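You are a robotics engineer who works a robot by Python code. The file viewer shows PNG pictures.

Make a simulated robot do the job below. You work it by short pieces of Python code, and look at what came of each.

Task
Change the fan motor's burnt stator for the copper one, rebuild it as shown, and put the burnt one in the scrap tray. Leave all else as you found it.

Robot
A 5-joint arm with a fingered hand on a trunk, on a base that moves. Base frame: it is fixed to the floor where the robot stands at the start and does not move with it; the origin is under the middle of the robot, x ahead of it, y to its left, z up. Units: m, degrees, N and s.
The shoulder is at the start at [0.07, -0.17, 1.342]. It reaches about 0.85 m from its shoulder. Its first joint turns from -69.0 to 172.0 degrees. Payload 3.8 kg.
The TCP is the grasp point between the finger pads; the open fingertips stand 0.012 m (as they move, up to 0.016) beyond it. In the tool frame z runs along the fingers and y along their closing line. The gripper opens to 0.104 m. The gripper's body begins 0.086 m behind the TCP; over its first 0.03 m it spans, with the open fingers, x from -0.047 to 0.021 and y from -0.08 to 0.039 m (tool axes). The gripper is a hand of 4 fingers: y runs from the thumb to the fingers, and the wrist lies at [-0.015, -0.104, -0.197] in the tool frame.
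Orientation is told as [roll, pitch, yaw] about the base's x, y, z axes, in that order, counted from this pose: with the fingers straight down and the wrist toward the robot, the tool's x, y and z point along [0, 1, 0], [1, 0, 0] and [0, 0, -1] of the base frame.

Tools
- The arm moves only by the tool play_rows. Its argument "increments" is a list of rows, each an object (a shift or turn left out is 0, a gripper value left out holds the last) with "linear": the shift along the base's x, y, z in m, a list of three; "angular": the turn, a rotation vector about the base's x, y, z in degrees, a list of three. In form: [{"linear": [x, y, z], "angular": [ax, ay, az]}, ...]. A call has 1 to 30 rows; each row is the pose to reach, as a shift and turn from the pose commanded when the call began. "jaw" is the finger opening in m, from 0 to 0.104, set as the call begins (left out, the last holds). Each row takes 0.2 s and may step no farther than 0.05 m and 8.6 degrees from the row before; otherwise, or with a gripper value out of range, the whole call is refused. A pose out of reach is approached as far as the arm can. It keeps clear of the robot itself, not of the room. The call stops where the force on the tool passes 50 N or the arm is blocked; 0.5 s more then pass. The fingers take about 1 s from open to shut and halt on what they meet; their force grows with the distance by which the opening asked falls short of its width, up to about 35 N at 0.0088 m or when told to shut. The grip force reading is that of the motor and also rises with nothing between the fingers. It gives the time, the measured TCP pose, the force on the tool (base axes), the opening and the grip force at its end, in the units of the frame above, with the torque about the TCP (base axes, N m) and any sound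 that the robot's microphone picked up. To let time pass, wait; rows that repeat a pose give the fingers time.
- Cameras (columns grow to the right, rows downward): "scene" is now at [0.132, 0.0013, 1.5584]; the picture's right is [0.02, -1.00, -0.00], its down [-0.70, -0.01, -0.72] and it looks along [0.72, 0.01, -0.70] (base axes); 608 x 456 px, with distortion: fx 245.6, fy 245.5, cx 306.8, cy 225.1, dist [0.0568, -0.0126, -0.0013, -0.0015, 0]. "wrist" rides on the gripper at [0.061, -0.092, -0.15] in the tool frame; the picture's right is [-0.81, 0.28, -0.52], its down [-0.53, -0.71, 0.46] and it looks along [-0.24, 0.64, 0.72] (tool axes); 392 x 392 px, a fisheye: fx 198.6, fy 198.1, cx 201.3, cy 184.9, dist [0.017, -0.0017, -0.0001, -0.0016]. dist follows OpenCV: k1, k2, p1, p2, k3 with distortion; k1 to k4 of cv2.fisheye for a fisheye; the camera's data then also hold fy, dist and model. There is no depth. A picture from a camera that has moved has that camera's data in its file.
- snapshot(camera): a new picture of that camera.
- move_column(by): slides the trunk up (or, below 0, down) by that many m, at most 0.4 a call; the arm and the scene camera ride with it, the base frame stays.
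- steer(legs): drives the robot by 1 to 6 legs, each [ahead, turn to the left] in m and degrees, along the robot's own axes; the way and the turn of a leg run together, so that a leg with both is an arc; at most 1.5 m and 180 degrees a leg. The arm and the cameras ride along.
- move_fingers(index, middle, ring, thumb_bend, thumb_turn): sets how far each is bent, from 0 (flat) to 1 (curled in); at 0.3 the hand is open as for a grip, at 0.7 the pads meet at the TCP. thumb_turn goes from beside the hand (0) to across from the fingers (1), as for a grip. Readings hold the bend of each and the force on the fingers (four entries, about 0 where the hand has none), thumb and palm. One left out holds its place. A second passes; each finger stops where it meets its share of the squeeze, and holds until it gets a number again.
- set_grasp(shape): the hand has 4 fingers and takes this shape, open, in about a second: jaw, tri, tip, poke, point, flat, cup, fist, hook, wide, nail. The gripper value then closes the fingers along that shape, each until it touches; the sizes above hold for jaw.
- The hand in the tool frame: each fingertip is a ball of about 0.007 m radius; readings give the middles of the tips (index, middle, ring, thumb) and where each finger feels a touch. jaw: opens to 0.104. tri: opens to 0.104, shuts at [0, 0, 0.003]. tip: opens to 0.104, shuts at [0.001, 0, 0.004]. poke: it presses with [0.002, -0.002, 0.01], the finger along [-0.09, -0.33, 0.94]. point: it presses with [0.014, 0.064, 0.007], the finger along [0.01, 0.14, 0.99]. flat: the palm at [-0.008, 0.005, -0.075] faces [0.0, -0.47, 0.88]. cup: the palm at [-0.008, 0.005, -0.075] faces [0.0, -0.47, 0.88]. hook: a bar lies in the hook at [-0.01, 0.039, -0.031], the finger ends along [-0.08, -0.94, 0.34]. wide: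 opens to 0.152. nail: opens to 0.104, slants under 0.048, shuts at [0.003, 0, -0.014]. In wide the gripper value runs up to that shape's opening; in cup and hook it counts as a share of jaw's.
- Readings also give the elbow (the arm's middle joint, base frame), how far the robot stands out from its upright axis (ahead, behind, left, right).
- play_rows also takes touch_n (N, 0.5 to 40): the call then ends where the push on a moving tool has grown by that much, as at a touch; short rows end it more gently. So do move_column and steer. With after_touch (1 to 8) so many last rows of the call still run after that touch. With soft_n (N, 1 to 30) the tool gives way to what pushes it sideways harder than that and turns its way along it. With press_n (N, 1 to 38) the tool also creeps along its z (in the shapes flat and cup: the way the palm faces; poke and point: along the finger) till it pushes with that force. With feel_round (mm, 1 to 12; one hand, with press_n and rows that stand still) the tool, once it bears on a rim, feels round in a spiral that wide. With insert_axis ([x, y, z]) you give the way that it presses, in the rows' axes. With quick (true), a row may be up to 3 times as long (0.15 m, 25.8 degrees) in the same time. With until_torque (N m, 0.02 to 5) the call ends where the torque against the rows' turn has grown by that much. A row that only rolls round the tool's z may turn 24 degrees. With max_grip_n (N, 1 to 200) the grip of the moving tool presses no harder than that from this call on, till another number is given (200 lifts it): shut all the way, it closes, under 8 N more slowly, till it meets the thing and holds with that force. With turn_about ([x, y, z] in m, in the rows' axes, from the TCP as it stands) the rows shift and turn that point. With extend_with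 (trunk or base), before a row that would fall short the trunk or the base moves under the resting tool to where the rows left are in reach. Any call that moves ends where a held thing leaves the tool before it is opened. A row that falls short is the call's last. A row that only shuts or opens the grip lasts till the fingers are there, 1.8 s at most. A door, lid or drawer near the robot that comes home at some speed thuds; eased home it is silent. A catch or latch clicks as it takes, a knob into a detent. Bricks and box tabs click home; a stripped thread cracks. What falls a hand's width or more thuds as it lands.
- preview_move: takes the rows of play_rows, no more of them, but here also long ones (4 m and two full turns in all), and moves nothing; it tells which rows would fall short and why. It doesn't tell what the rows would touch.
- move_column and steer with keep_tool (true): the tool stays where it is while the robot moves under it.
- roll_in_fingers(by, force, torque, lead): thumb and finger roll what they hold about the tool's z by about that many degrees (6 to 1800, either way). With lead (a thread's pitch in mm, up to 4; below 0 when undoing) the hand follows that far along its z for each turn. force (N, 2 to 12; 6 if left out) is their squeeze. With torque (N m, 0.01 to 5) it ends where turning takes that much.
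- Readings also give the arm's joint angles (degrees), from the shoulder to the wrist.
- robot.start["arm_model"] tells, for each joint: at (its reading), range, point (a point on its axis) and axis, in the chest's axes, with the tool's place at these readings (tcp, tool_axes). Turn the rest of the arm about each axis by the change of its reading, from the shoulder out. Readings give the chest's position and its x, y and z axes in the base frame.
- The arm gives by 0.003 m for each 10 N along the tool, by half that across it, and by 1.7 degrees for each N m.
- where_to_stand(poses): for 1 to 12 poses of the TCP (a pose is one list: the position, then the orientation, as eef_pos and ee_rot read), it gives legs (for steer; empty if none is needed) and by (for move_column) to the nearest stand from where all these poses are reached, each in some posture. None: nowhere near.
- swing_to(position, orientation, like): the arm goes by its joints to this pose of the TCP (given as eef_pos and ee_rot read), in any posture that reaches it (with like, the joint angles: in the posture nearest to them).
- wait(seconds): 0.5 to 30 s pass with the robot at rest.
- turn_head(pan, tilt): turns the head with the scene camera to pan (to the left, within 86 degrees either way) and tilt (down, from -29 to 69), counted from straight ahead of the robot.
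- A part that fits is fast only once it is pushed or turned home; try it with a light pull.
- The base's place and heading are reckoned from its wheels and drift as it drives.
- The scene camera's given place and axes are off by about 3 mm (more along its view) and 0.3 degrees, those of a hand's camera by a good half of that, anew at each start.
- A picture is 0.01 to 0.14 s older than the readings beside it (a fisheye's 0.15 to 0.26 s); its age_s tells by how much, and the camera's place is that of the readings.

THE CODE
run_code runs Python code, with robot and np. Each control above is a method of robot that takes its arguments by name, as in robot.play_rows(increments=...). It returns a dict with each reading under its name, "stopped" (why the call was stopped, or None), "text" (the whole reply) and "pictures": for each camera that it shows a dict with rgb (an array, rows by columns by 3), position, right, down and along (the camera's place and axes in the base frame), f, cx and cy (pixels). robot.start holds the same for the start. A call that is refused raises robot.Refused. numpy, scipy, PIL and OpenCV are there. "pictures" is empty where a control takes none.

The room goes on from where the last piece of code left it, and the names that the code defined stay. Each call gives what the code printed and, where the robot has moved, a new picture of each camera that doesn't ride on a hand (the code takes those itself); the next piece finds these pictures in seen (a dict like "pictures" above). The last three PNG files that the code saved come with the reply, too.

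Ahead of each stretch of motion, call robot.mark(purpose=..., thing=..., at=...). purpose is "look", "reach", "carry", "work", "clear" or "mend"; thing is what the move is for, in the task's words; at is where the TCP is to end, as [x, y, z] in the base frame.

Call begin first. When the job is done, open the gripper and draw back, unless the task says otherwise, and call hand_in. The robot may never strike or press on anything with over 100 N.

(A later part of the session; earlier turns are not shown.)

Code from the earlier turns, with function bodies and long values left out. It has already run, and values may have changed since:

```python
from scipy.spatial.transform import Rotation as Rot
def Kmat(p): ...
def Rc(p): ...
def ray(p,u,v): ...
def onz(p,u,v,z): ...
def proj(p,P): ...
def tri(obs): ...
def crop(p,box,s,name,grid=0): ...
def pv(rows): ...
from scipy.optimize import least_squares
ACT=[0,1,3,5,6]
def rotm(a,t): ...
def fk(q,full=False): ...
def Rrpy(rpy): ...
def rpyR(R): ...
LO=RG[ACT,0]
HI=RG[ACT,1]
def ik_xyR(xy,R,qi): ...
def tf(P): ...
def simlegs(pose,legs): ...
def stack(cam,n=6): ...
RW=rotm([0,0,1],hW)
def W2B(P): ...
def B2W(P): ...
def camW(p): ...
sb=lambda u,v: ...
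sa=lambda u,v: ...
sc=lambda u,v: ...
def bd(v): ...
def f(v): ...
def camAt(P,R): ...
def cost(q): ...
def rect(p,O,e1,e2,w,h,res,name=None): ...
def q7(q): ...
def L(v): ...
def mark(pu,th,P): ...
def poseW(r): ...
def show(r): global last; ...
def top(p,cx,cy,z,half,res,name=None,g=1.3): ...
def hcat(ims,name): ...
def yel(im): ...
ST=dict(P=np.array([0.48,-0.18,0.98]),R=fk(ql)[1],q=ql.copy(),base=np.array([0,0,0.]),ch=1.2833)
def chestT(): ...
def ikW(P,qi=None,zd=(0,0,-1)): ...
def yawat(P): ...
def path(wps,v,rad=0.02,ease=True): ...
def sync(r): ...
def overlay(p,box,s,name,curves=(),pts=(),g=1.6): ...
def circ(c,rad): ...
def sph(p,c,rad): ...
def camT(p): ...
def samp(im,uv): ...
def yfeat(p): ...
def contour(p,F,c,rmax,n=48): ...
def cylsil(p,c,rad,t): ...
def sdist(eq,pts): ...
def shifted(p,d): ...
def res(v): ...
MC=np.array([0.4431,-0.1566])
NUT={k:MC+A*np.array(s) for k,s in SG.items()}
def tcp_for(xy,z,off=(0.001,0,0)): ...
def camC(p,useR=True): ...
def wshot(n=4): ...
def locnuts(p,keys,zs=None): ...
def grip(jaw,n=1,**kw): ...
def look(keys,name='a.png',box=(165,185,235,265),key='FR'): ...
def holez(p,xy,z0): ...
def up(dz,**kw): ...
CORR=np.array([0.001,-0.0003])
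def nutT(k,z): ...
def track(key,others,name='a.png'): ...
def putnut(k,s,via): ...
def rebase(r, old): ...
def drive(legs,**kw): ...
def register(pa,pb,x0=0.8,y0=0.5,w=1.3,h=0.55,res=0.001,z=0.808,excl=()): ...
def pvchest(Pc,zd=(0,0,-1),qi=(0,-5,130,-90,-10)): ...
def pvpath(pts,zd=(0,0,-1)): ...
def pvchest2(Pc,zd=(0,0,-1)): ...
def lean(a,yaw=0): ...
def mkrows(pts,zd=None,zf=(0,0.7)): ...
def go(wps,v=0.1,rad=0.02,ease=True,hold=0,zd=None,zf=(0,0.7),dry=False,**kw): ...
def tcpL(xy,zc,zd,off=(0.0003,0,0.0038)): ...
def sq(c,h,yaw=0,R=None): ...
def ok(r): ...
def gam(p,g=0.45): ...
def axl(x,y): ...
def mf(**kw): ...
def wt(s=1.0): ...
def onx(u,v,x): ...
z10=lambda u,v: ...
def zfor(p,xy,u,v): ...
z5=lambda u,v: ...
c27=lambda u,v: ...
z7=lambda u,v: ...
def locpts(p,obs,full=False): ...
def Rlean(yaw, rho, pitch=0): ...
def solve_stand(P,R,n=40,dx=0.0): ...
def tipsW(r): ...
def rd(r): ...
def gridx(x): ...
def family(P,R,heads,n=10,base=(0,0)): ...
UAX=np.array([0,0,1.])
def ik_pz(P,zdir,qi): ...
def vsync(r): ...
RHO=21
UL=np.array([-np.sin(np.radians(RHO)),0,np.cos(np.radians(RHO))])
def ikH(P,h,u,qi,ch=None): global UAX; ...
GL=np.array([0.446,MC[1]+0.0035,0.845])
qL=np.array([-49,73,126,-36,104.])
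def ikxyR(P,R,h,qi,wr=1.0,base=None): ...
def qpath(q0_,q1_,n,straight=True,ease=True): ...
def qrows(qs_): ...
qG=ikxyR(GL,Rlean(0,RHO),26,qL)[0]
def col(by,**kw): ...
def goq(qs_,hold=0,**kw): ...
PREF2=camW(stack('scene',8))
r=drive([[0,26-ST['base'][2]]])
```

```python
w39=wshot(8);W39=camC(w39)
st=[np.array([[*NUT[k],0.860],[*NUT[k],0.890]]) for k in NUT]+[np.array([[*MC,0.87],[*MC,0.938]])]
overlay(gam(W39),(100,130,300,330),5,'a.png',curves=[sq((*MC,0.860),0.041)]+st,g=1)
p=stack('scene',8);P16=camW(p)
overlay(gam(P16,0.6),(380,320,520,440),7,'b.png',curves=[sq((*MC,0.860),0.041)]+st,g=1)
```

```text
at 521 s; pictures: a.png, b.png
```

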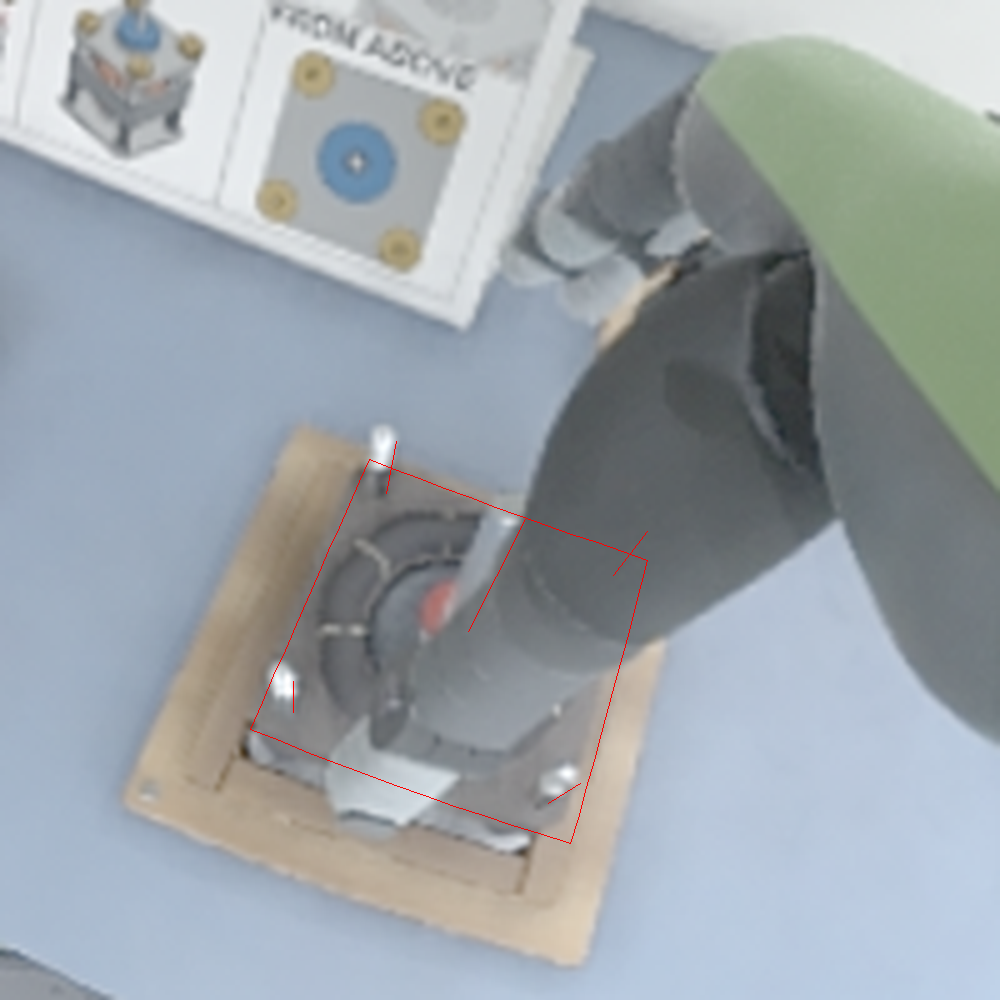

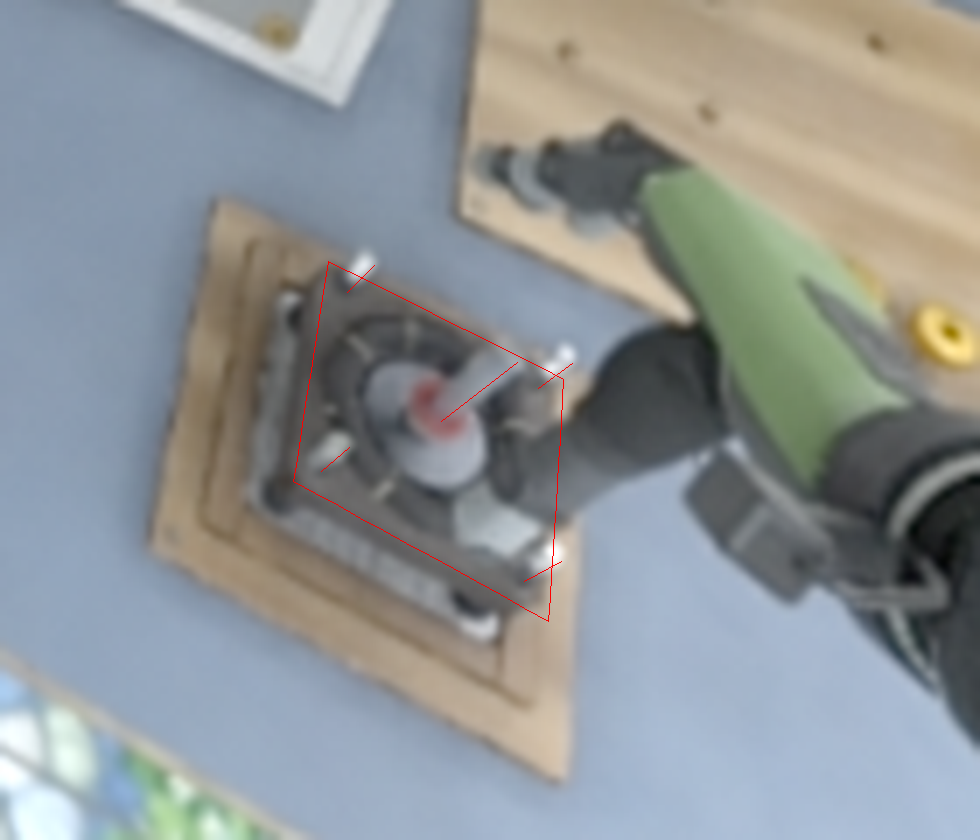

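```python
def px(u,v,box,s): return np.array([u/s+box[0]-.5,v/s+box[1]-.5])
bx=(100,130)
obs=[((*NUT['FL'],0.890),px(384,437,bx,5)),((*NUT['NL'],0.890),px(281,674,bx,5)),((*NUT['NR'],0.890),px(567,773,bx,5)),((*MC,0.938),px(509,513,bx,5))]
for X,uv in obs: print((onz(W39,*uv,X[2])-X)*1000)
print(locpts(W39,obs))
bx=(380,320)
for X,uv in [((*NUT['FL'],0.890),px(368,257,bx,7)),((*NUT['NL'],0.890),px(342,439,bx,7)),((*NUT['NR'],0.890),px(555,551,bx,7)),((*NUT['FR'],0.890),px(567,352,bx,7))]: print((onz(P16,*uv,X[2])-X)*1000)
try: register(PREF2,P16)
except Exception as e: print(e)
print(CORR,NUT)
```

```text
[-0.2025  3.3626  0.    ]
[0.5595 3.0605 0.    ]
[1.3932 3.5384 0.    ]
[0.111  3.4128 0.    ]
(array([-0.0014, -0.0033,  0.0024]), np.float64(0.40521776145965305))
[1.8327 2.4708 0.    ]
[1.5519 2.5629 0.    ]
[2.114  2.0233 0.    ]
[2.992  2.1155 0.    ]
reg n 141 shift at motor mm [-0.9125 -5.8166] deg -0.6274429659492556 med 0.5322730044657886
[ 0.001  -0.0003] {'FR': array([ 0.4761, -0.1896]), 'FL': array([ 0.4761, -0.1236]), 'NR': array([ 0.4101, -0.1896]), 'NL': array([ 0.4101, -0.1236])}
at 521 s; pictures: none, as the robot has not moved
```

```python
MC2=MC+[0.0005,0.0033]
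GL2=np.array([MC2[0]+0.003,MC2[1]+0.0035,0.845])
q,e,ch=ikxyR(GL2,Rlean(0.5,RHO),ST['base'][2],ST['q']);print(q,e,ch,ST['q'])
mark('reach','burnt stator',GL2)
r=goq(qpath(ST['q'],q,2,False,False));ok(r)
r=col(0.905-ST['P'][2]);ok(r)
r=col(GL2[2]-ST['P'][2],touch_n=4);rd(r)
w40=wshot(8);W40=camC(w40)
NUT2={k:NUT[k]-MC+MC2 for k in NUT}
st=[np.array([[*NUT2[k],0.860],[*NUT2[k],0.890]]) for k in NUT]+[np.array([[*MC2,0.87],[*MC2,0.938]])]
overlay(gam(W40),(100,130,300,330),5,'a.png',curves=[sq((*MC2,0.860),0.041)]+st,g=1)
p=stack('scene',8);crop(gam(p,0.6),(380,320,520,440),7,'b.png')
```

```text
[-47.9786  67.6091 122.8515 -33.4628 100.7915] 3.617796187691459e-11 1.2881501461288742 [-48.0691  69.0809 123.4952 -33.8884 102.0425]
t 521.6 stop None P [ 0.4455 -0.1503  0.9389] rpy [20.9  0.1  0.7] F [-0.5 -0.3  0. ] T [-0.    0.01  0.01] open 0.1014 gf 0.1 ff [0.0, 0.1, 0.0, 0.0, 0.1, 0.1] chestz 1.3828 q [-48.2  68.  122.8 -33.2 100.9]
  | joints allow a turn about the tool's z of: [0.0, 0.0]
  cmd [ 0.4466 -0.1498  0.9378] [21.   0.   0.5] fk [ 0.4461 -0.1502  0.9395]
t 522.6 stop None P [ 0.4447 -0.1488  0.9057] rpy [21.   0.1  0.4] F [-0.4  0.3 -0.4] T [ 0.01 -0.   -0.01] open 0.1014 gf 0.1 ff [0.0, 0.0, 0.0, 0.0, 0.1, 0.0] chestz 1.3486 q [-48.1  67.9 123.2 -34.  101.1]
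  cmd [ 0.4466 -0.1498  0.9036]
t 526.8 stop None P [ 0.446  -0.1506  0.8479] rpy [21.   0.   0.4] F [-0.5  0.6  0.1] T [ 0.01 -0.   -0.03] open 0.1014 gf 0.0 ff [0.1, 0.0, 0.0, 0.0, 0.1, 0.1] chestz 1.2929 q [-47.9  67.3 122.9 -33.6 100.5]
  cmd [ 0.4466 -0.1498  0.8479]
   mean None [0.32, 0.32, 0.32, 0.12, 0.98] [[0.0066, 0.0549, 0.004], [-0.0113, 0.0559, 0.0044], [-0.0282, 0.0571, -0.0004], [0.0007, -0.0602, 0.0012]] []
at 527 s; pictures: scene, a.png, b.png
```

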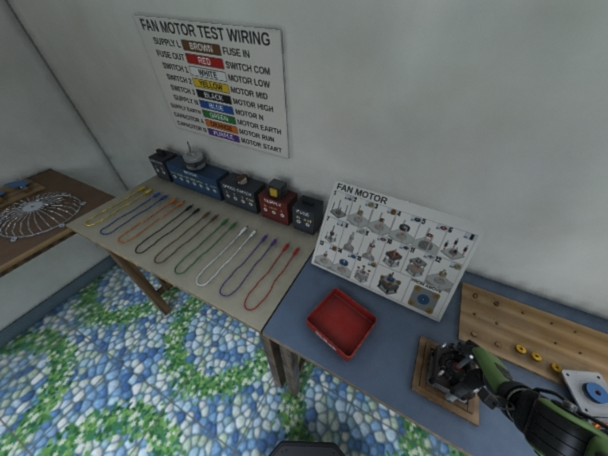

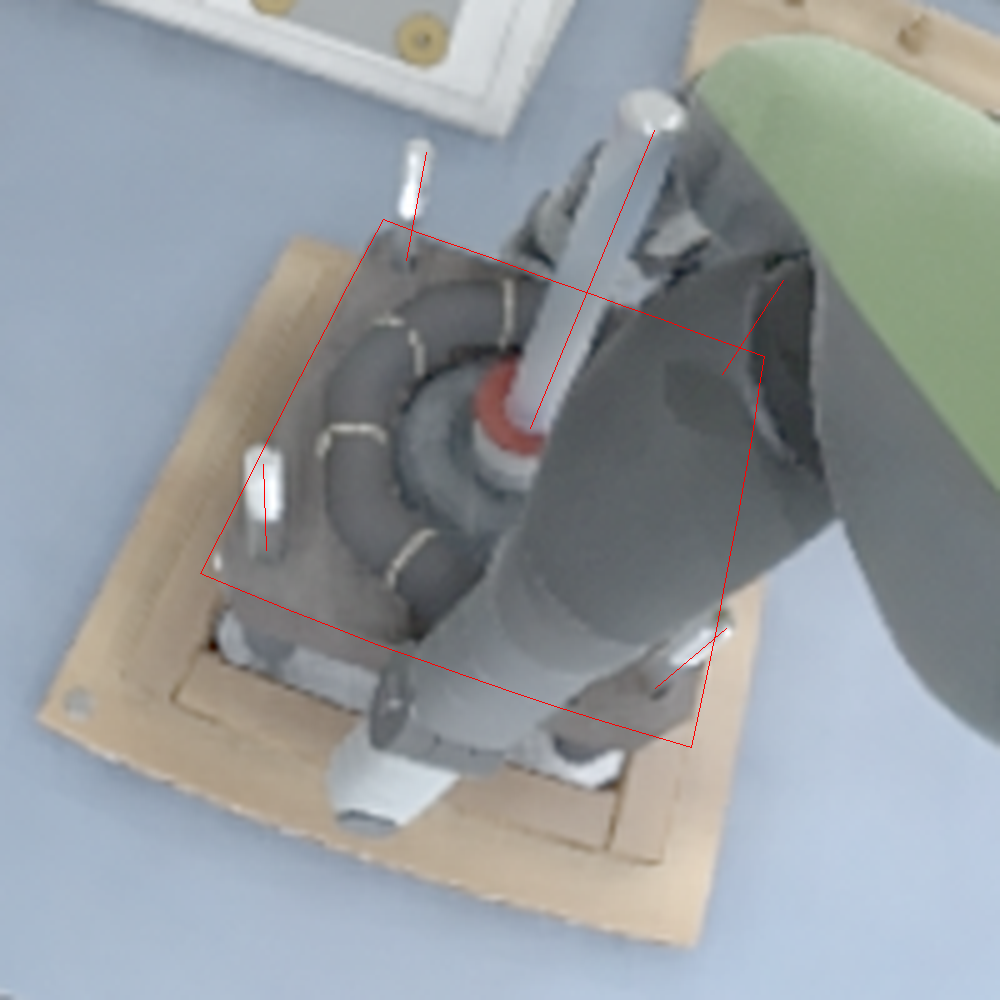

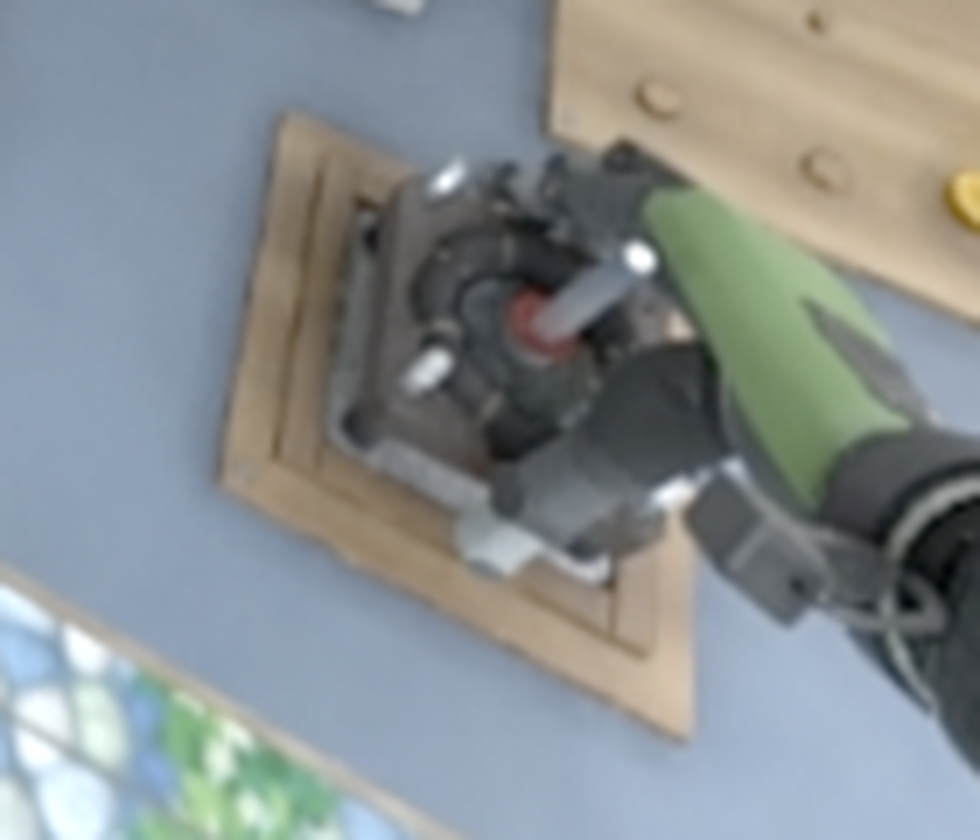

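```python
r=col(-0.004,touch_n=4,);rd(r)
r=mf(index=0.51,middle=0.51,ring=0.50,thumb_bend=0.49);rd(r)
w41=wshot(8);W41=camC(w41)
overlay(gam(W41),(100,130,300,330),5,'a.png',g=1)
p=stack('scene',8);crop(gam(p,0.6),(380,320,520,440),7,'b.png')
```

```text
t 527.8 stop None P [ 0.4463 -0.1499  0.8432] rpy [21.   0.   0.4] F [ 0.3 -0.6 -0.1] T [-0.02  0.02 -0.01] open 0.1014 gf 0.1 ff [0.0, 0.0, 0.0, 0.1, 0.0, 0.0] chestz 1.2876 q [-48.   67.5 122.9 -33.7 100.7]
  cmd [ 0.4466 -0.1498  0.8426]
   mean None [0.32, 0.32, 0.32, 0.12, 0.98] [[0.0066, 0.0549, 0.004], [-0.0113, 0.0559, 0.0044], [-0.0282, 0.0571, -0.0004], [0.0007, -0.0602, 0.0012]] []
t 529.1 stop None P [ 0.4461 -0.151   0.8422] rpy [21.   0.3  0.7] F [ 4.3 -2.1 -3.7] T [0.11 0.19 0.36] open 0.0839 gf 21.0 ff [5.1, 13.3, 6.4, 0.1, 17.7, 0.0] chestz 1.2869 q [-48.3  68.2 122.5 -33.  101.2]
  | mean force: [3.08, -1.54, -1.0]
  | touch: [[0.0067, 0.0379, -0.018], [-0.01, 0.037, -0.0023], [-0.028, 0.0378, -0.0089], [-0.002, -0.0426, 0.0011]]
    [0.34, 0.5, 0.51, 0.42, 1.0] [[0.0066, 0.0513, 0.0052], [-0.0107, 0.0333, 0.0038], [-0.0272, 0.0327, -0.0007], [-0.0021, -0.0462, 0.0013]]
   mean [3.08, -1.54, -1.0] [0.34, 0.5, 0.51, 0.42, 1.0] [[0.0066, 0.0513, 0.0052], [-0.0107, 0.0333, 0.0038], [-0.0272, 0.0327, -0.0007], [-0.0021, -0.0462, 0.0013]] ['touch: [[0.0067, 0.0379, -0.018], [-0.01, 0.037, -0.0023], [-0.028, 0.0378, -0.0089], [-0.002, -0.0426, 0.0011]]']
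at 529 s; pictures: scene, a.png, b.png
```

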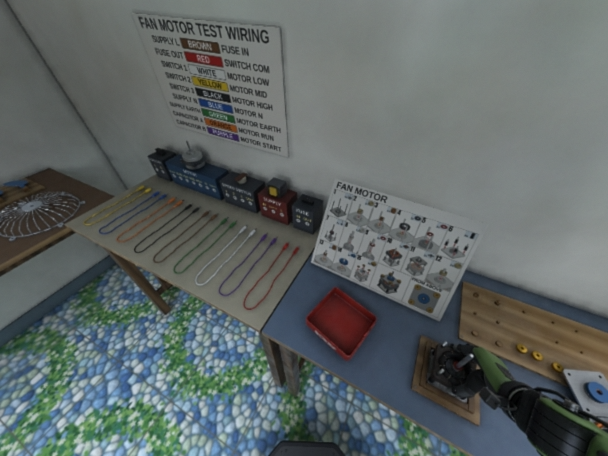

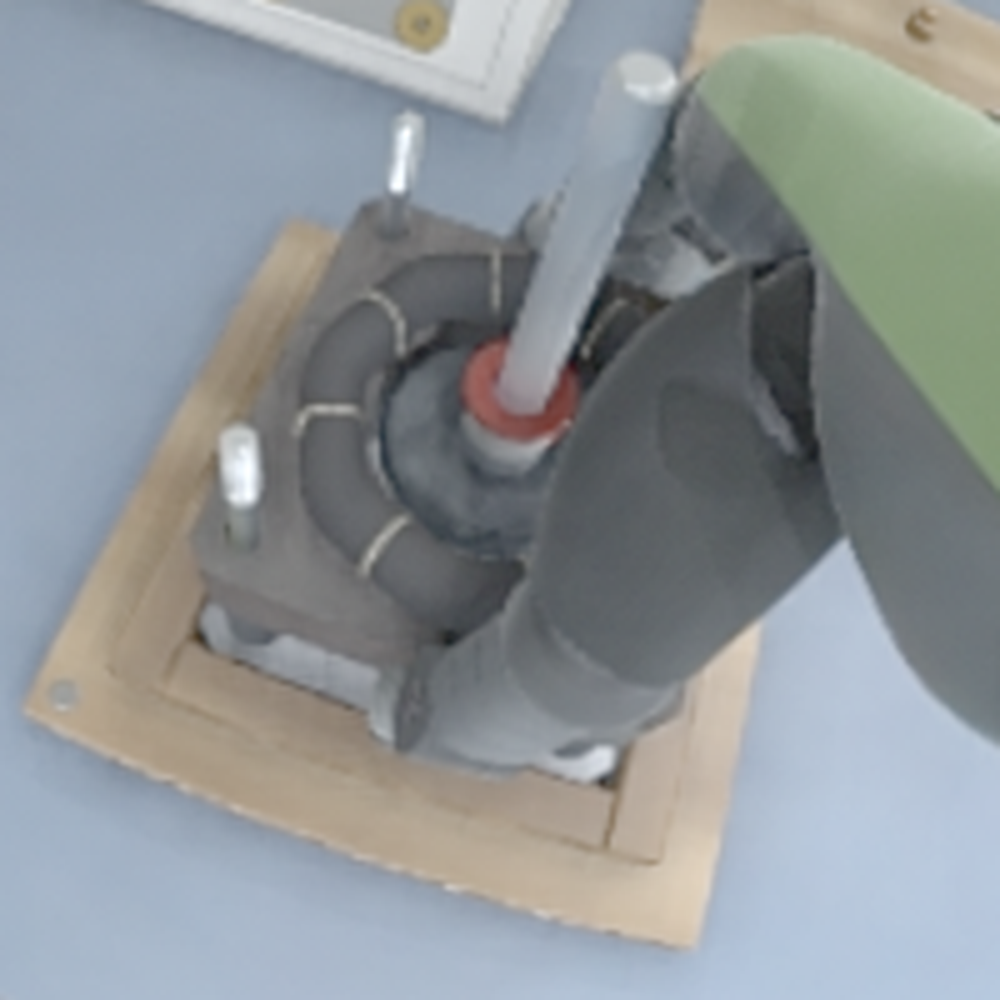

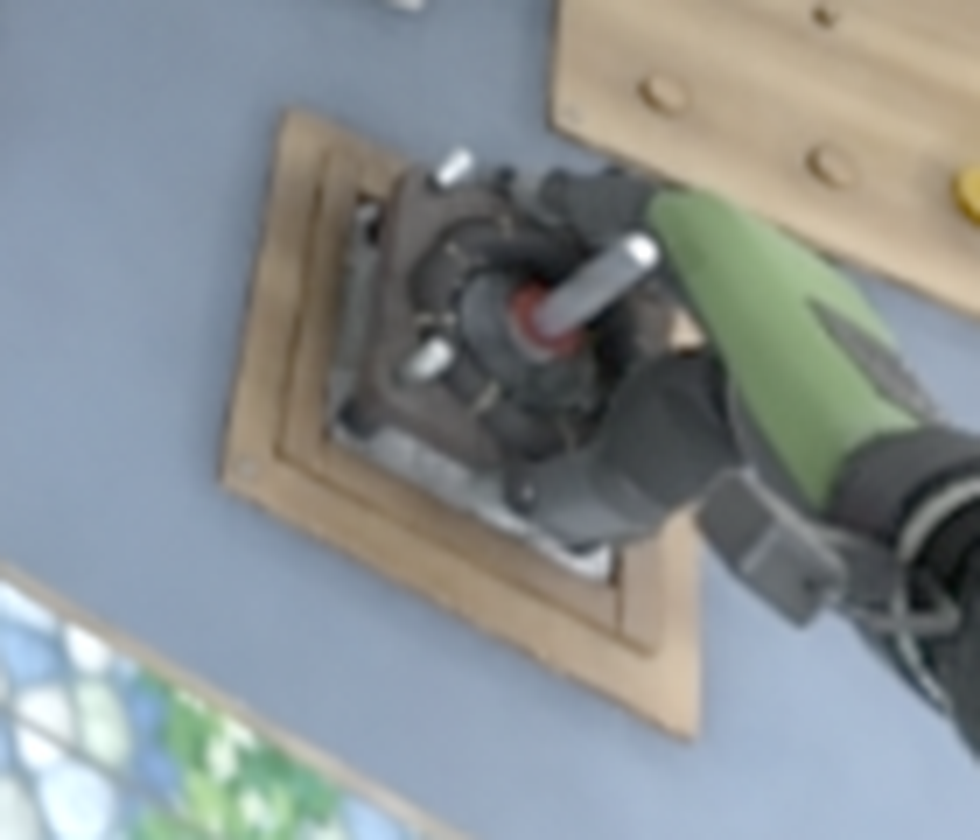

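```python
mark('carry','burnt stator',(0.4466,-0.1498,0.965))
r=col(0.03,touch_n=22);rd(r)
w42=wshot(8);W42=camC(w42)
overlay(gam(W42),(100,130,300,330),5,'a.png',g=1)
p=stack('scene',8);crop(gam(p,0.6),(380,320,520,440),7,'b.png')
```

```text
t 532.0 stop None P [ 0.446  -0.1508  0.8709] rpy [21.   0.2  0.6] F [ 0.5 -0.9 -6.5] T [0.07 0.01 0.13] open 0.0839 gf 15.4 ff [0.0, 11.5, 6.4, 0.0, 14.1, 0.0] chestz 1.318 q [-48.2  67.5 122.5 -33.  100.7]
  | touch: [-, [-0.0117, 0.0355, 0.0013], [-0.0296, 0.0408, -0.0149], [-0.0007, -0.0403, 0.0027]]
  cmd [ 0.4466 -0.1498  0.873 ]
   mean None [0.33, 0.49, 0.5, 0.41, 1.0] [[0.0062, 0.0558, 0.0032], [-0.0132, 0.0351, 0.0042], [-0.0286, 0.0328, 0.0019], [-0.0015, -0.0423, 0.0034]] ['touch: [-, [-0.0117, 0.0355, 0.0013], [-0.0296, 0.0408, -0.0149], [-0.0007, -0.0403, 0.0027]]']
at 532 s; pictures: scene, a.png, b.png
```

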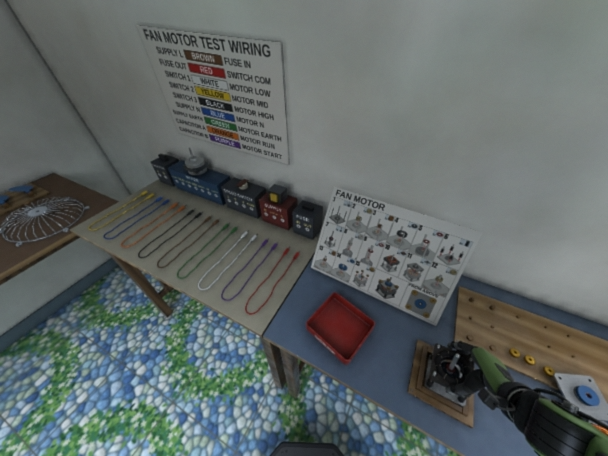

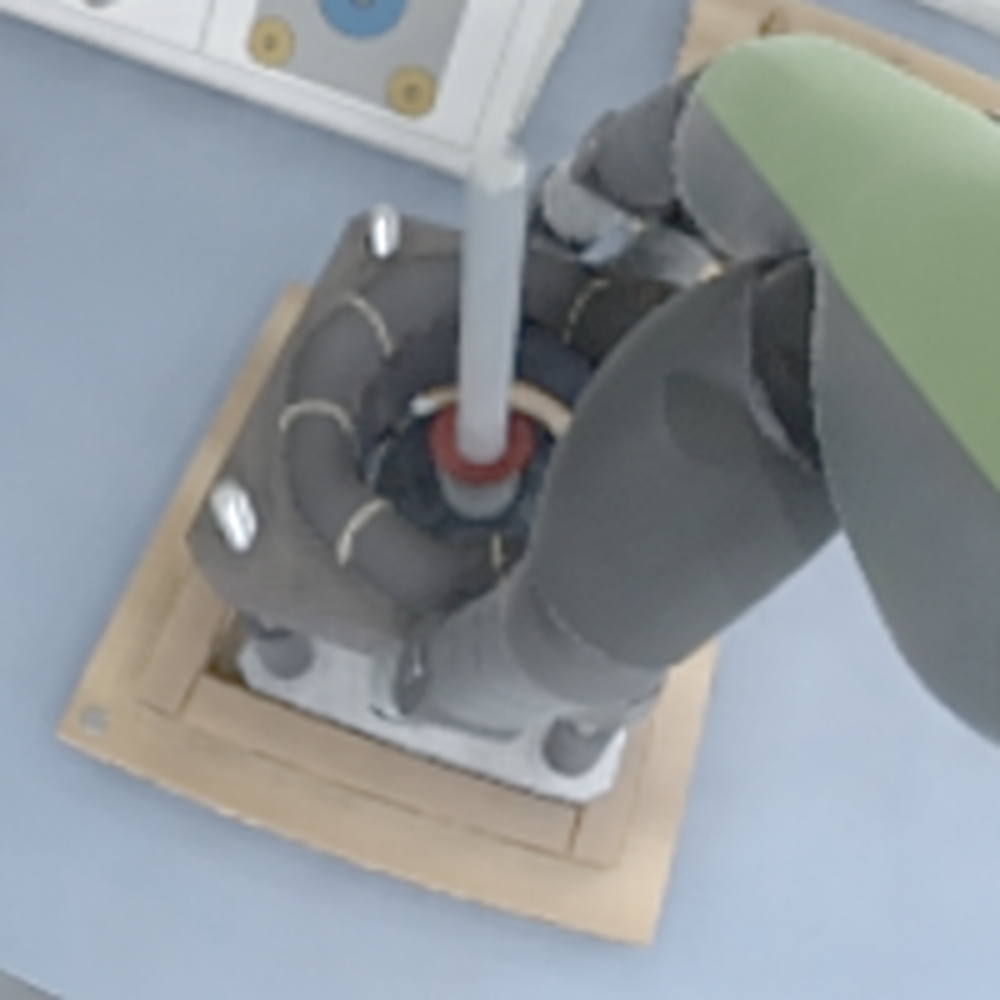

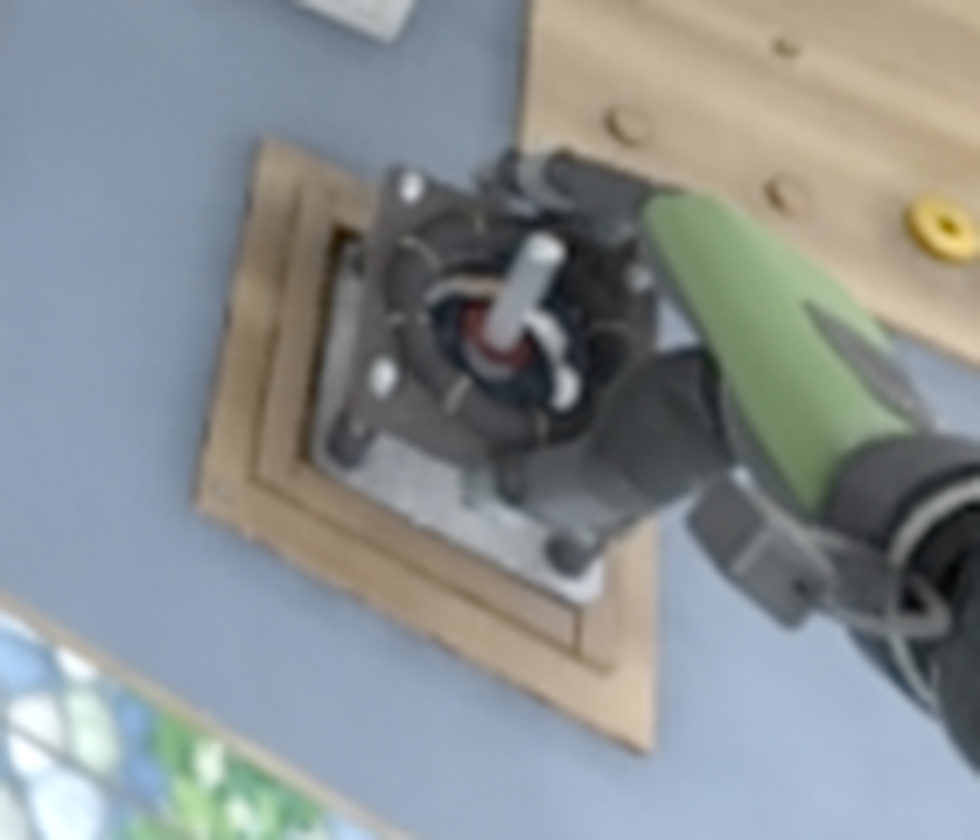

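```python
r=mf(index=0.53,thumb_bend=0.51);rd(r)
w43=wshot(8);W43=camC(w43)
overlay(gam(W43),(100,130,300,330),5,'a.png',curves=[sq((*MC2,0.888),0.041)],g=1)
```

```text
t 533.8 stop None P [ 0.447  -0.1499  0.8722] rpy [21.1  0.   0.1] F [ 3.7 -0.9 -5.3] T [ 0.03 -0.02  0.03] open 0.0737 gf 16.3 ff [9.5, 8.6, 1.9, 0.1, 13.2, 0.0] chestz 1.318 q [-47.8  67.1 122.7 -33.5 100.4]
  | mean force: [2.54, -2.41, -6.17]
  | touch: [[0.006, 0.037, 0.0052], [-0.0104, 0.0307, 0.0022], [-0.033, 0.0311, -0.0009], [-0.0018, -0.0446, 0.0011]]
    [0.43, 0.52, 0.49, 0.43, 1.0] [[0.0066, 0.0423, 0.0047], [-0.0119, 0.0311, 0.0036], [-0.0285, 0.0347, 0.0011], [-0.0023, -0.047, 0.0018]]
   mean [2.54, -2.41, -6.17] [0.43, 0.52, 0.49, 0.43, 1.0] [[0.0066, 0.0423, 0.0047], [-0.0119, 0.0311, 0.0036], [-0.0285, 0.0347, 0.0011], [-0.0023, -0.047, 0.0018]] ['touch: [[0.006, 0.037, 0.0052], [-0.0104, 0.0307, 0.0022], [-0.033, 0.0311, -0.0009], [-0.0018, -0.0446, 0.0011]]']
at 534 s; pictures: scene, a.png
```

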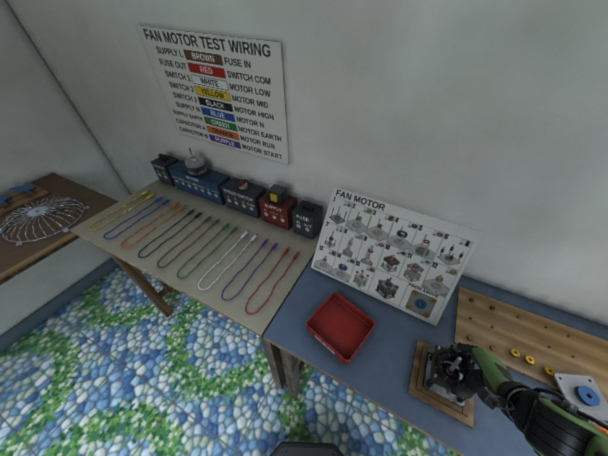

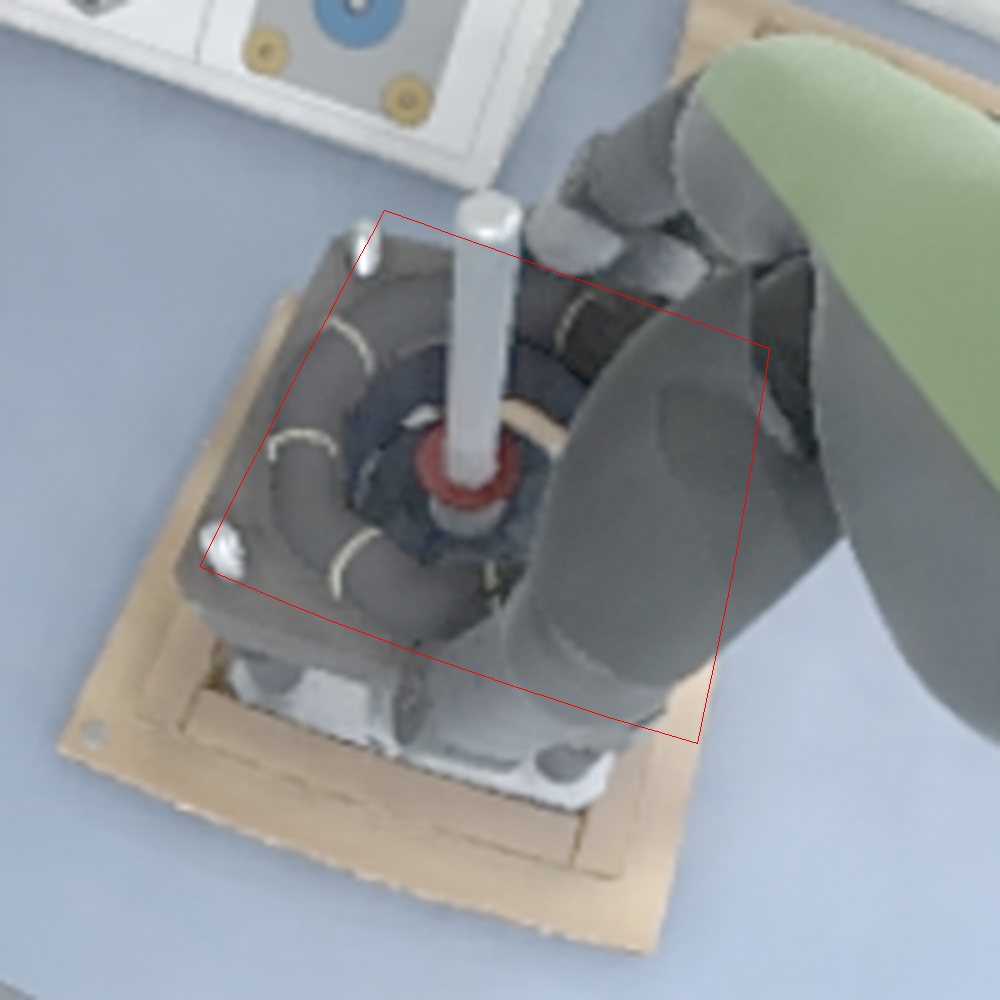

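```python
r=col(0.10,touch_n=22);rd(r)
w44=wshot(8);W44=camC(w44)
overlay(gam(W44),(100,130,300,330),5,'a.png',curves=[sq((*MC2,ST['P'][2]+0.016),0.041)],g=1)
p=stack('scene',8);crop(gam(p,0.6),(360,300,520,440),6,'b.png')
```

```text
t 540.5 stop None P [ 0.4465 -0.1508  0.9736] rpy [21.   0.1  0.3] F [-0.1  0.2 -7.4] T [ 0.01 -0.03 -0.04] open 0.0737 gf 16.9 ff [8.7, 8.7, 0.0, 0.1, 16.2, 0.1] chestz 1.4184 q [-48.   67.2 122.8 -33.7 100.4]
  | touch: [[0.0064, 0.0357, 0.0057], [-0.0102, 0.0305, 0.0033], -, [-0.003, -0.0462, 0.0007]]
  cmd [ 0.4466 -0.1498  0.9734]
   mean None [0.43, 0.53, 0.5, 0.42, 1.0] [[0.0077, 0.0399, 0.005], [-0.0124, 0.0298, 0.0028], [-0.0282, 0.0337, 0.0], [-0.0034, -0.0485, 0.0017]] ['touch: [[0.0064, 0.0357, 0.0057], [-0.0102, 0.0305, 0.0033], -, [-0.003, -0.0462, 0.0007]]']
at 541 s; pictures: scene, a.png, b.png
```

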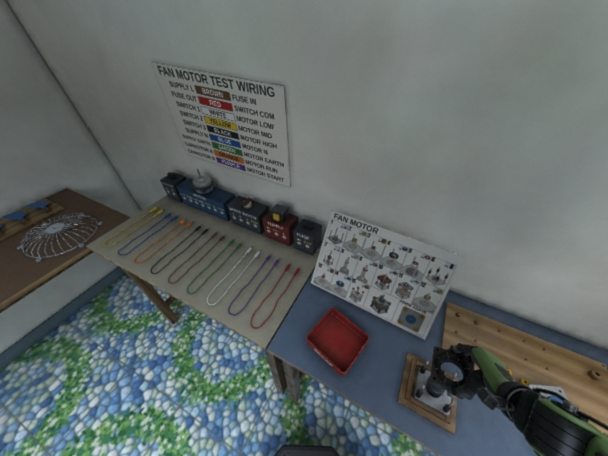

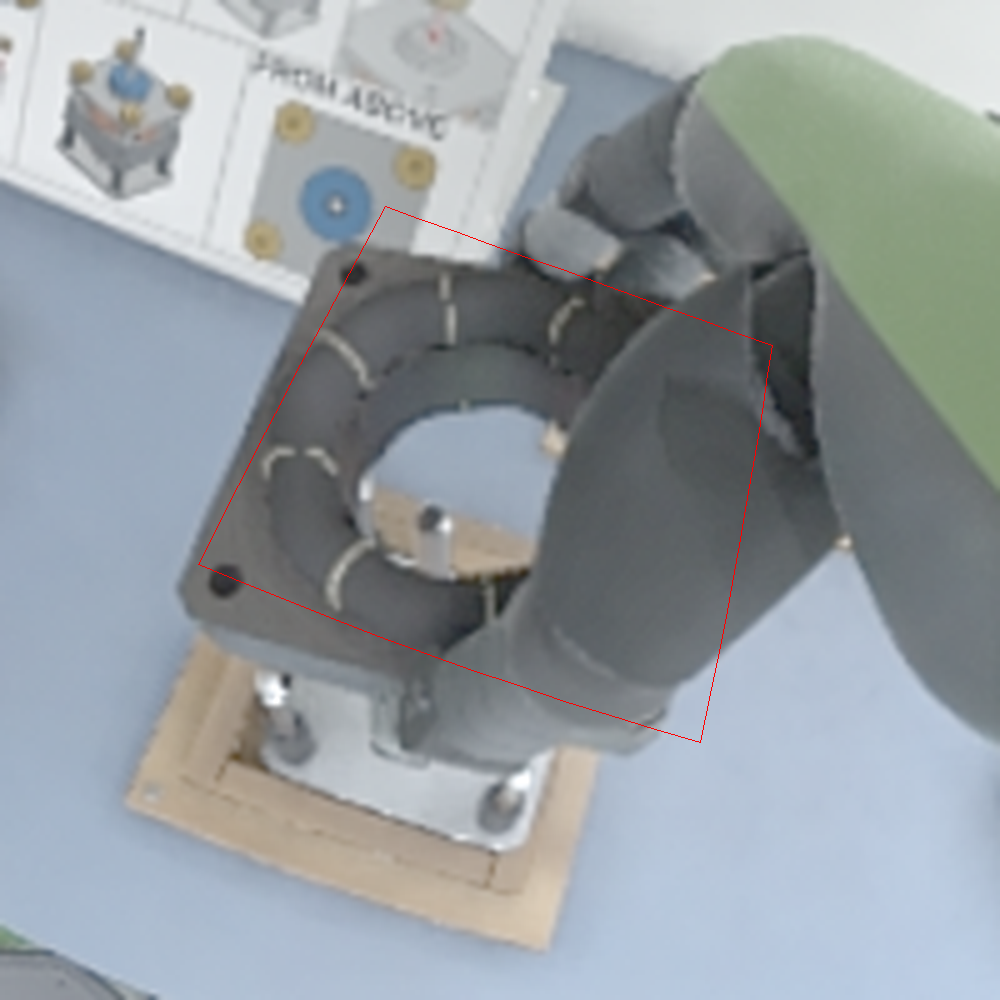

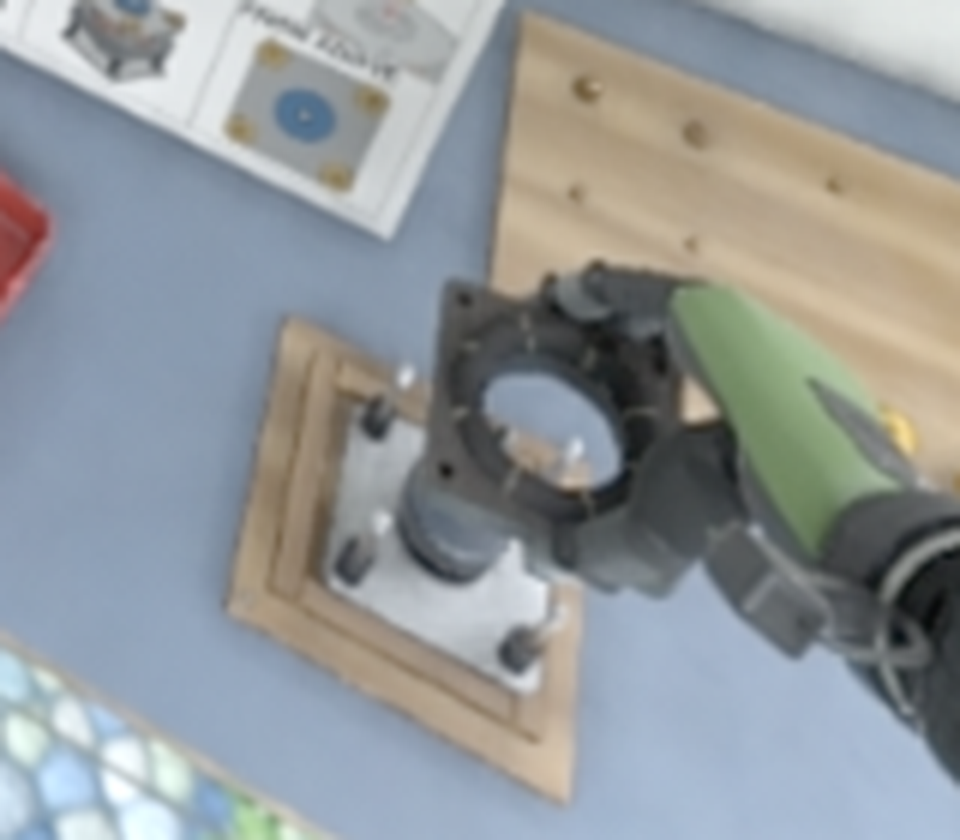

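```python
P17=camW(p)
def stator_fit(obs,c0,yaw0=0):
    def f(v):
        R=Rot.from_rotvec(v[3:]).as_matrix()@rotm([0,0,1],np.radians(yaw0))
        return np.concatenate([(proj(cam,v[:3]+R@np.array(X))[0]-uv)*w_ for cam,X,uv,w_ in obs])
    rr=least_squares(f,np.r_[c0,0,0,0],x_scale=[.001]*3+[.02]*3);return rr.x[:3],np.degrees(rr.x[3:]),np.abs(rr.fun).max()
h_=0.033
o=[(W44,(h_,h_,0),px(352,273,(100,130),5),1),(W44,(-h_,h_,0),px(224,579,(100,130),5),1),
   (P17,(h_,h_,0),px(463,299,(360,300),6)+[1.0,1.0],1),(P17,(-h_,h_,0),px(445,469,(360,300),6)+[1.0,1.0],1),(P17,(h_,-h_,0),px(660,366,(360,300),6)+[1,1],1)]
print(stator_fit(o,np.array([*MC2,0.99])))
SP=np.array([0.44,-0.31,0.815])
for h in (30,35,40,45):
    print('upright',h,ikH(SP,h,(0,0,1),[0,40,100,-80,80],ch=1.28)[:3])
for yw in (-50,-55,-60,-65,-70):
    print(yw,ikxyR(SP,Rlean(yw,RHO),ST['base'][2],[-45,59,121,-79,148]))
```

```text
(array([ 0.4355, -0.1477,  0.9972]), array([-10.9268,   1.7364,   3.3519]), np.float64(0.9876499191730659))
upright 30 (array([-66.    ,  83.52  , 118.9763, -62.2406, 138.852 ]), np.float64(0.030030016273962484), np.float64(-32.50204128846247))
upright 35 (array([-66.    ,  76.5976, 118.1724, -66.575 , 141.2839]), np.float64(0.07223227345555279), np.float64(-37.78407641547241))
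upright 40 (array([-66.    ,  70.2577, 116.9159, -70.222 , 144.0372]), np.float64(0.1150954454127151), np.float64(-42.59936303021759))
upright 45 (array([-66.    ,  64.4375, 115.1626, -73.0331, 146.8962]), np.float64(0.1586566673533378), np.float64(-46.78088579526145))
-50 (array([-55.3864,  72.4404, 117.0894, -59.3775, 147.488 ]), np.float64(0.09532468376811681), np.float64(1.2866306819624378))
-55 (array([-61.5076,  81.1582, 121.885 , -66.0573, 162.0664]), np.float64(0.06558456748219668), np.float64(1.2661513105883202))
-60 (array([-65.4435,  85.7746, 124.1644, -70.1774, 172.    ]), np.float64(0.028576006733898186), np.float64(1.2573689591965158))
-65 (array([-58.4535,  75.0892, 124.1232, -73.294 , 163.1702]), np.float64(1.4186552637981708e-10), np.float64(1.2605875468317165))
-70 (array([-49.3915,  62.848 , 121.8456, -77.0389, 152.1523]), np.float64(1.169137633981903e-11), np.float64(1.2746502793474588))
at 541 s; pictures: none, as the robot has not moved
```

```python
for SP in [(0.39,-0.32,0.823),(0.41,-0.32,0.823),(0.38,-0.33,0.823),(0.43,-0.315,0.823)]:
    SP=np.array(SP);yn=ikH(SP,0.4,(0,0,1),[0,20,110,-80,40],ch=1.28)[2]
    print(SP,'natural',round(yn,1))
    for rho in (21,15):
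      for dy in (-3,5):
        q,e,ch=ikxyR(SP,Rlean(yn+dy,rho),0.6,ST['q']);print('   ',rho,dy,q.round(0),round(e,4),round(ch,3))
print(ST['q'])
```

```text
[ 0.39  -0.32   0.823] natural -35.2
    21 -3 [-51. 102. 136. -55. 144.] 0.0 1.175
    21 5 [-49.  95. 131. -45. 131.] 0.0 1.188
    15 -3 [-59. 119. 135. -59. 159.] 0.0 1.185
    15 5 [-54. 108. 134. -51. 142.] 0.0 1.184
[ 0.41  -0.32   0.823] natural -35.0
    21 -3 [-52. 110. 134. -53. 153.] 0.0 1.168
    21 5 [-49. 103. 130. -44. 139.] 0.0 1.176
    15 -3 [-61. 126. 132. -57. 166.] 0.0 1.19
    15 5 [-55. 116. 131. -49. 149.] 0.0 1.179
[ 0.38  -0.33   0.823] natural -37.8
    21 -3 [-50.  96. 135. -56. 141.] 0.0 1.184
    21 5 [-48.  89. 131. -46. 128.] 0.0 1.201
    15 -3 [-59. 115. 135. -61. 157.] 0.0 1.191
    15 5 [-54. 104. 133. -53. 139.] 0.0 1.192
[ 0.43  -0.315  0.823] natural -33.4
    21 -3 [-53. 118. 131. -50. 159.] 0.0 1.161
    21 5 [-49. 110. 129. -41. 146.] 0.0 1.163
    15 -3 [-62. 131. 129. -54. 170.] 0.0 1.19
    15 5 [-55. 122. 129. -47. 154.] 0.0 1.173
[-47.9786  67.6091 122.8515 -33.4628 100.7915]
at 541 s; pictures: none, as the robot has not moved
```

```python
SP=np.array([0.405,-0.32,0.825])
mark('carry','burnt stator',SP)
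r=drive([[0,-25.8]]);rd(r);ok(r)
def levelpath(q0_,q1_,u,n):
    out=[]
    for ql_ in qpath(q0_,q1_,n,False):
        out.append(least_squares(lambda v:np.r_[(fk(v)[1]@u-[0,0,-1])*57*3,(v-ql_)*0.3],np.clip(ql_,LO+.01,HI-.01),bounds=(LO,HI)).x)
    return out
qS,e,ch=ikxyR(SP,Rlean(-36,RHO),ST['base'][2],ST['q']);print(qS,e,ch)
qs_=levelpath(ST['q'],qS,UL,10)
for q in qs_: P,R=fk(q);print(q.round(0),(P+[0,0,ST['ch']]).round(3),rpyR(R).round(0))
assert r['grasp_force']>10
r=goq(qs_);rd(r);ok(r)
r=col(0.86-ST['P'][2]);rd(r);ok(r)
r=col(-0.045,touch_n=3.5);rd(r)
w45=wshot(6);W45=camC(w45);overlay(gam(W45),(60,90,320,350),4,'a.png',g=1)
```

```text
t 542.6 stop None P [ 0.3328 -0.3332  0.9734] rpy [ 21.    0.  -26.1] F [ 0.2  0.  -8. ] T [-0.04 -0.02  0.  ] open 0.0737 gf 16.7 ff [8.6, 8.6, 0.0, 0.1, 16.3, 0.1] chestz 1.4187 q [-47.9  67.  122.8 -33.7 100.2]
  | touch: [[0.0057, 0.036, 0.0062], [-0.0108, 0.0296, 0.0028], -, [-0.0026, -0.0455, -0.0001]]
base [-0.0007 -0.0011  0.3613] cmd [ 0.3329 -0.3336  0.9734] [ 21.    0.  -25.9]
   mean None [0.43, 0.53, 0.5, 0.42, 1.0] [[0.0077, 0.0399, 0.005], [-0.0124, 0.0298, 0.0028], [-0.0282, 0.0337, 0.0], [-0.0034, -0.0485, 0.0017]] ['touch: [[0.0057, 0.036, 0.0062], [-0.0108, 0.0296, 0.0028], -, [-0.0026, -0.0455, -0.0001]]']
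[-51.0079 107.3495 133.4887 -51.0876 148.2249] 7.692645463523699e-11 1.1711641740739673
[-48.  70. 123. -34. 103.] [ 0.337 -0.336  0.982] [ 21.   0. -27.]
[-48.  73. 124. -36. 107.] [ 0.346 -0.338  0.992] [ 21.   0. -27.]
[-48.  77. 125. -38. 112.] [ 0.356 -0.339  1.005] [ 21.   0. -29.]
[-48.  82. 127. -40. 118.] [ 0.367 -0.34   1.019] [ 21.   0. -30.]
[-48.  88. 128. -42. 125.] [ 0.378 -0.339  1.033] [ 21.   0. -32.]
[-49.  93. 130. -45. 131.] [ 0.386 -0.337  1.045] [ 21.   0. -33.]
[-49.  98. 131. -47. 137.] [ 0.393 -0.333  1.056] [ 21.   0. -34.]
[-50. 102. 132. -49. 142.] [ 0.399 -0.329  1.063] [ 21.   0. -35.]
[-51. 105. 133. -50. 146.] [ 0.402 -0.324  1.069] [ 21.   0. -36.]
[-51. 107. 133. -51. 148.] [ 0.404 -0.321  1.072] [ 21.  -0. -36.]
t 545.2 stop None P [ 0.404  -0.3204  1.072 ] rpy [ 20.8   0.  -35.9] F [ 0.   0.1 -7. ] T [-0.01 -0.05  0.  ] open 0.0737 gf 17.3 ff [8.7, 9.0, 0.0, 0.0, 16.3, 0.0] chestz 1.4214 q [-51.  106.7 133.5 -51.3 147.4]
  | touch: [[0.0058, 0.0352, 0.0058], [-0.011, 0.031, 0.0041], -, [-0.0024, -0.0457, 0.0005]]
  | joints allow a turn about the tool's z of: [0.0, 0.0]
  cmd [ 0.405  -0.32    1.0704] [ 21.  -0. -36.] fk [ 0.4035 -0.3214  1.074 ]
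   mean None [0.43, 0.53, 0.5, 0.42, 1.0] [[0.0077, 0.0399, 0.005], [-0.0124, 0.0298, 0.0028], [-0.0282, 0.0337, 0.0], [-0.0034, -0.0485, 0.0017]] ['touch: [[0.0058, 0.0352, 0.0058], [-0.011, 0.031, 0.0041], -, [-0.0024, -0.0457, 0.0005]]']
t 548.1 stop None P [ 0.4029 -0.3198  0.8628] rpy [ 20.8   0.  -35.9] F [ 0.3  0.1 -7.7] T [-0.03 -0.04  0.01] open 0.0737 gf 17.1 ff [8.6, 9.1, 0.0, 0.0, 16.4, 0.0] chestz 1.2104 q [-51.  106.6 133.6 -51.3 147.2]
  | touch: [[0.0055, 0.0363, 0.0065], [-0.0098, 0.0303, 0.0041], -, [-0.0026, -0.046, 0.0002]]
  cmd [ 0.405  -0.32    0.8594]
   mean None [0.43, 0.53, 0.5, 0.42, 1.0] [[0.0077, 0.0399, 0.005], [-0.0124, 0.0298, 0.0028], [-0.0282, 0.0337, 0.0], [-0.0034, -0.0485, 0.0017]] ['touch: [[0.0055, 0.0363, 0.0065], [-0.0098, 0.0303, 0.0041], -, [-0.0026, -0.046, 0.0002]]']
t 551.3 stop the force on the tool changed by as much as was asked; the commanded pose is now the measured one P [ 0.4039 -0.3219  0.8228] rpy [ 20.9   0.  -35.9] F [ 0.7  0.2 -7. ] T [-0.    0.01  0.02] open 0.0737 gf 17.5 ff [8.7, 9.2, 0.1, 0.0, 16.4, 0.0] chestz 1.1713 q [-50.9 106.2 133.3 -50.9 146.9]
  | touch: [[0.0061, 0.0353, 0.0053], [-0.011, 0.0295, 0.0028], -, [-0.0031, -0.0457, -0.0017]]
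  | stopped: the force on the tool changed by as much as was asked; the commanded pose is now the measured one
  cmd [ 0.405  -0.32    0.8203]
   mean None [0.43, 0.53, 0.5, 0.42, 1.0] [[0.0077, 0.0399, 0.005], [-0.0124, 0.0298, 0.0028], [-0.0282, 0.0337, 0.0], [-0.0034, -0.0485, 0.0017]] ['touch: [[0.0061, 0.0353, 0.0053], [-0.011, 0.0295, 0.0028], -, [-0.0031, -0.0457, -0.0017]]']
at 551 s; pictures: scene, a.png
```

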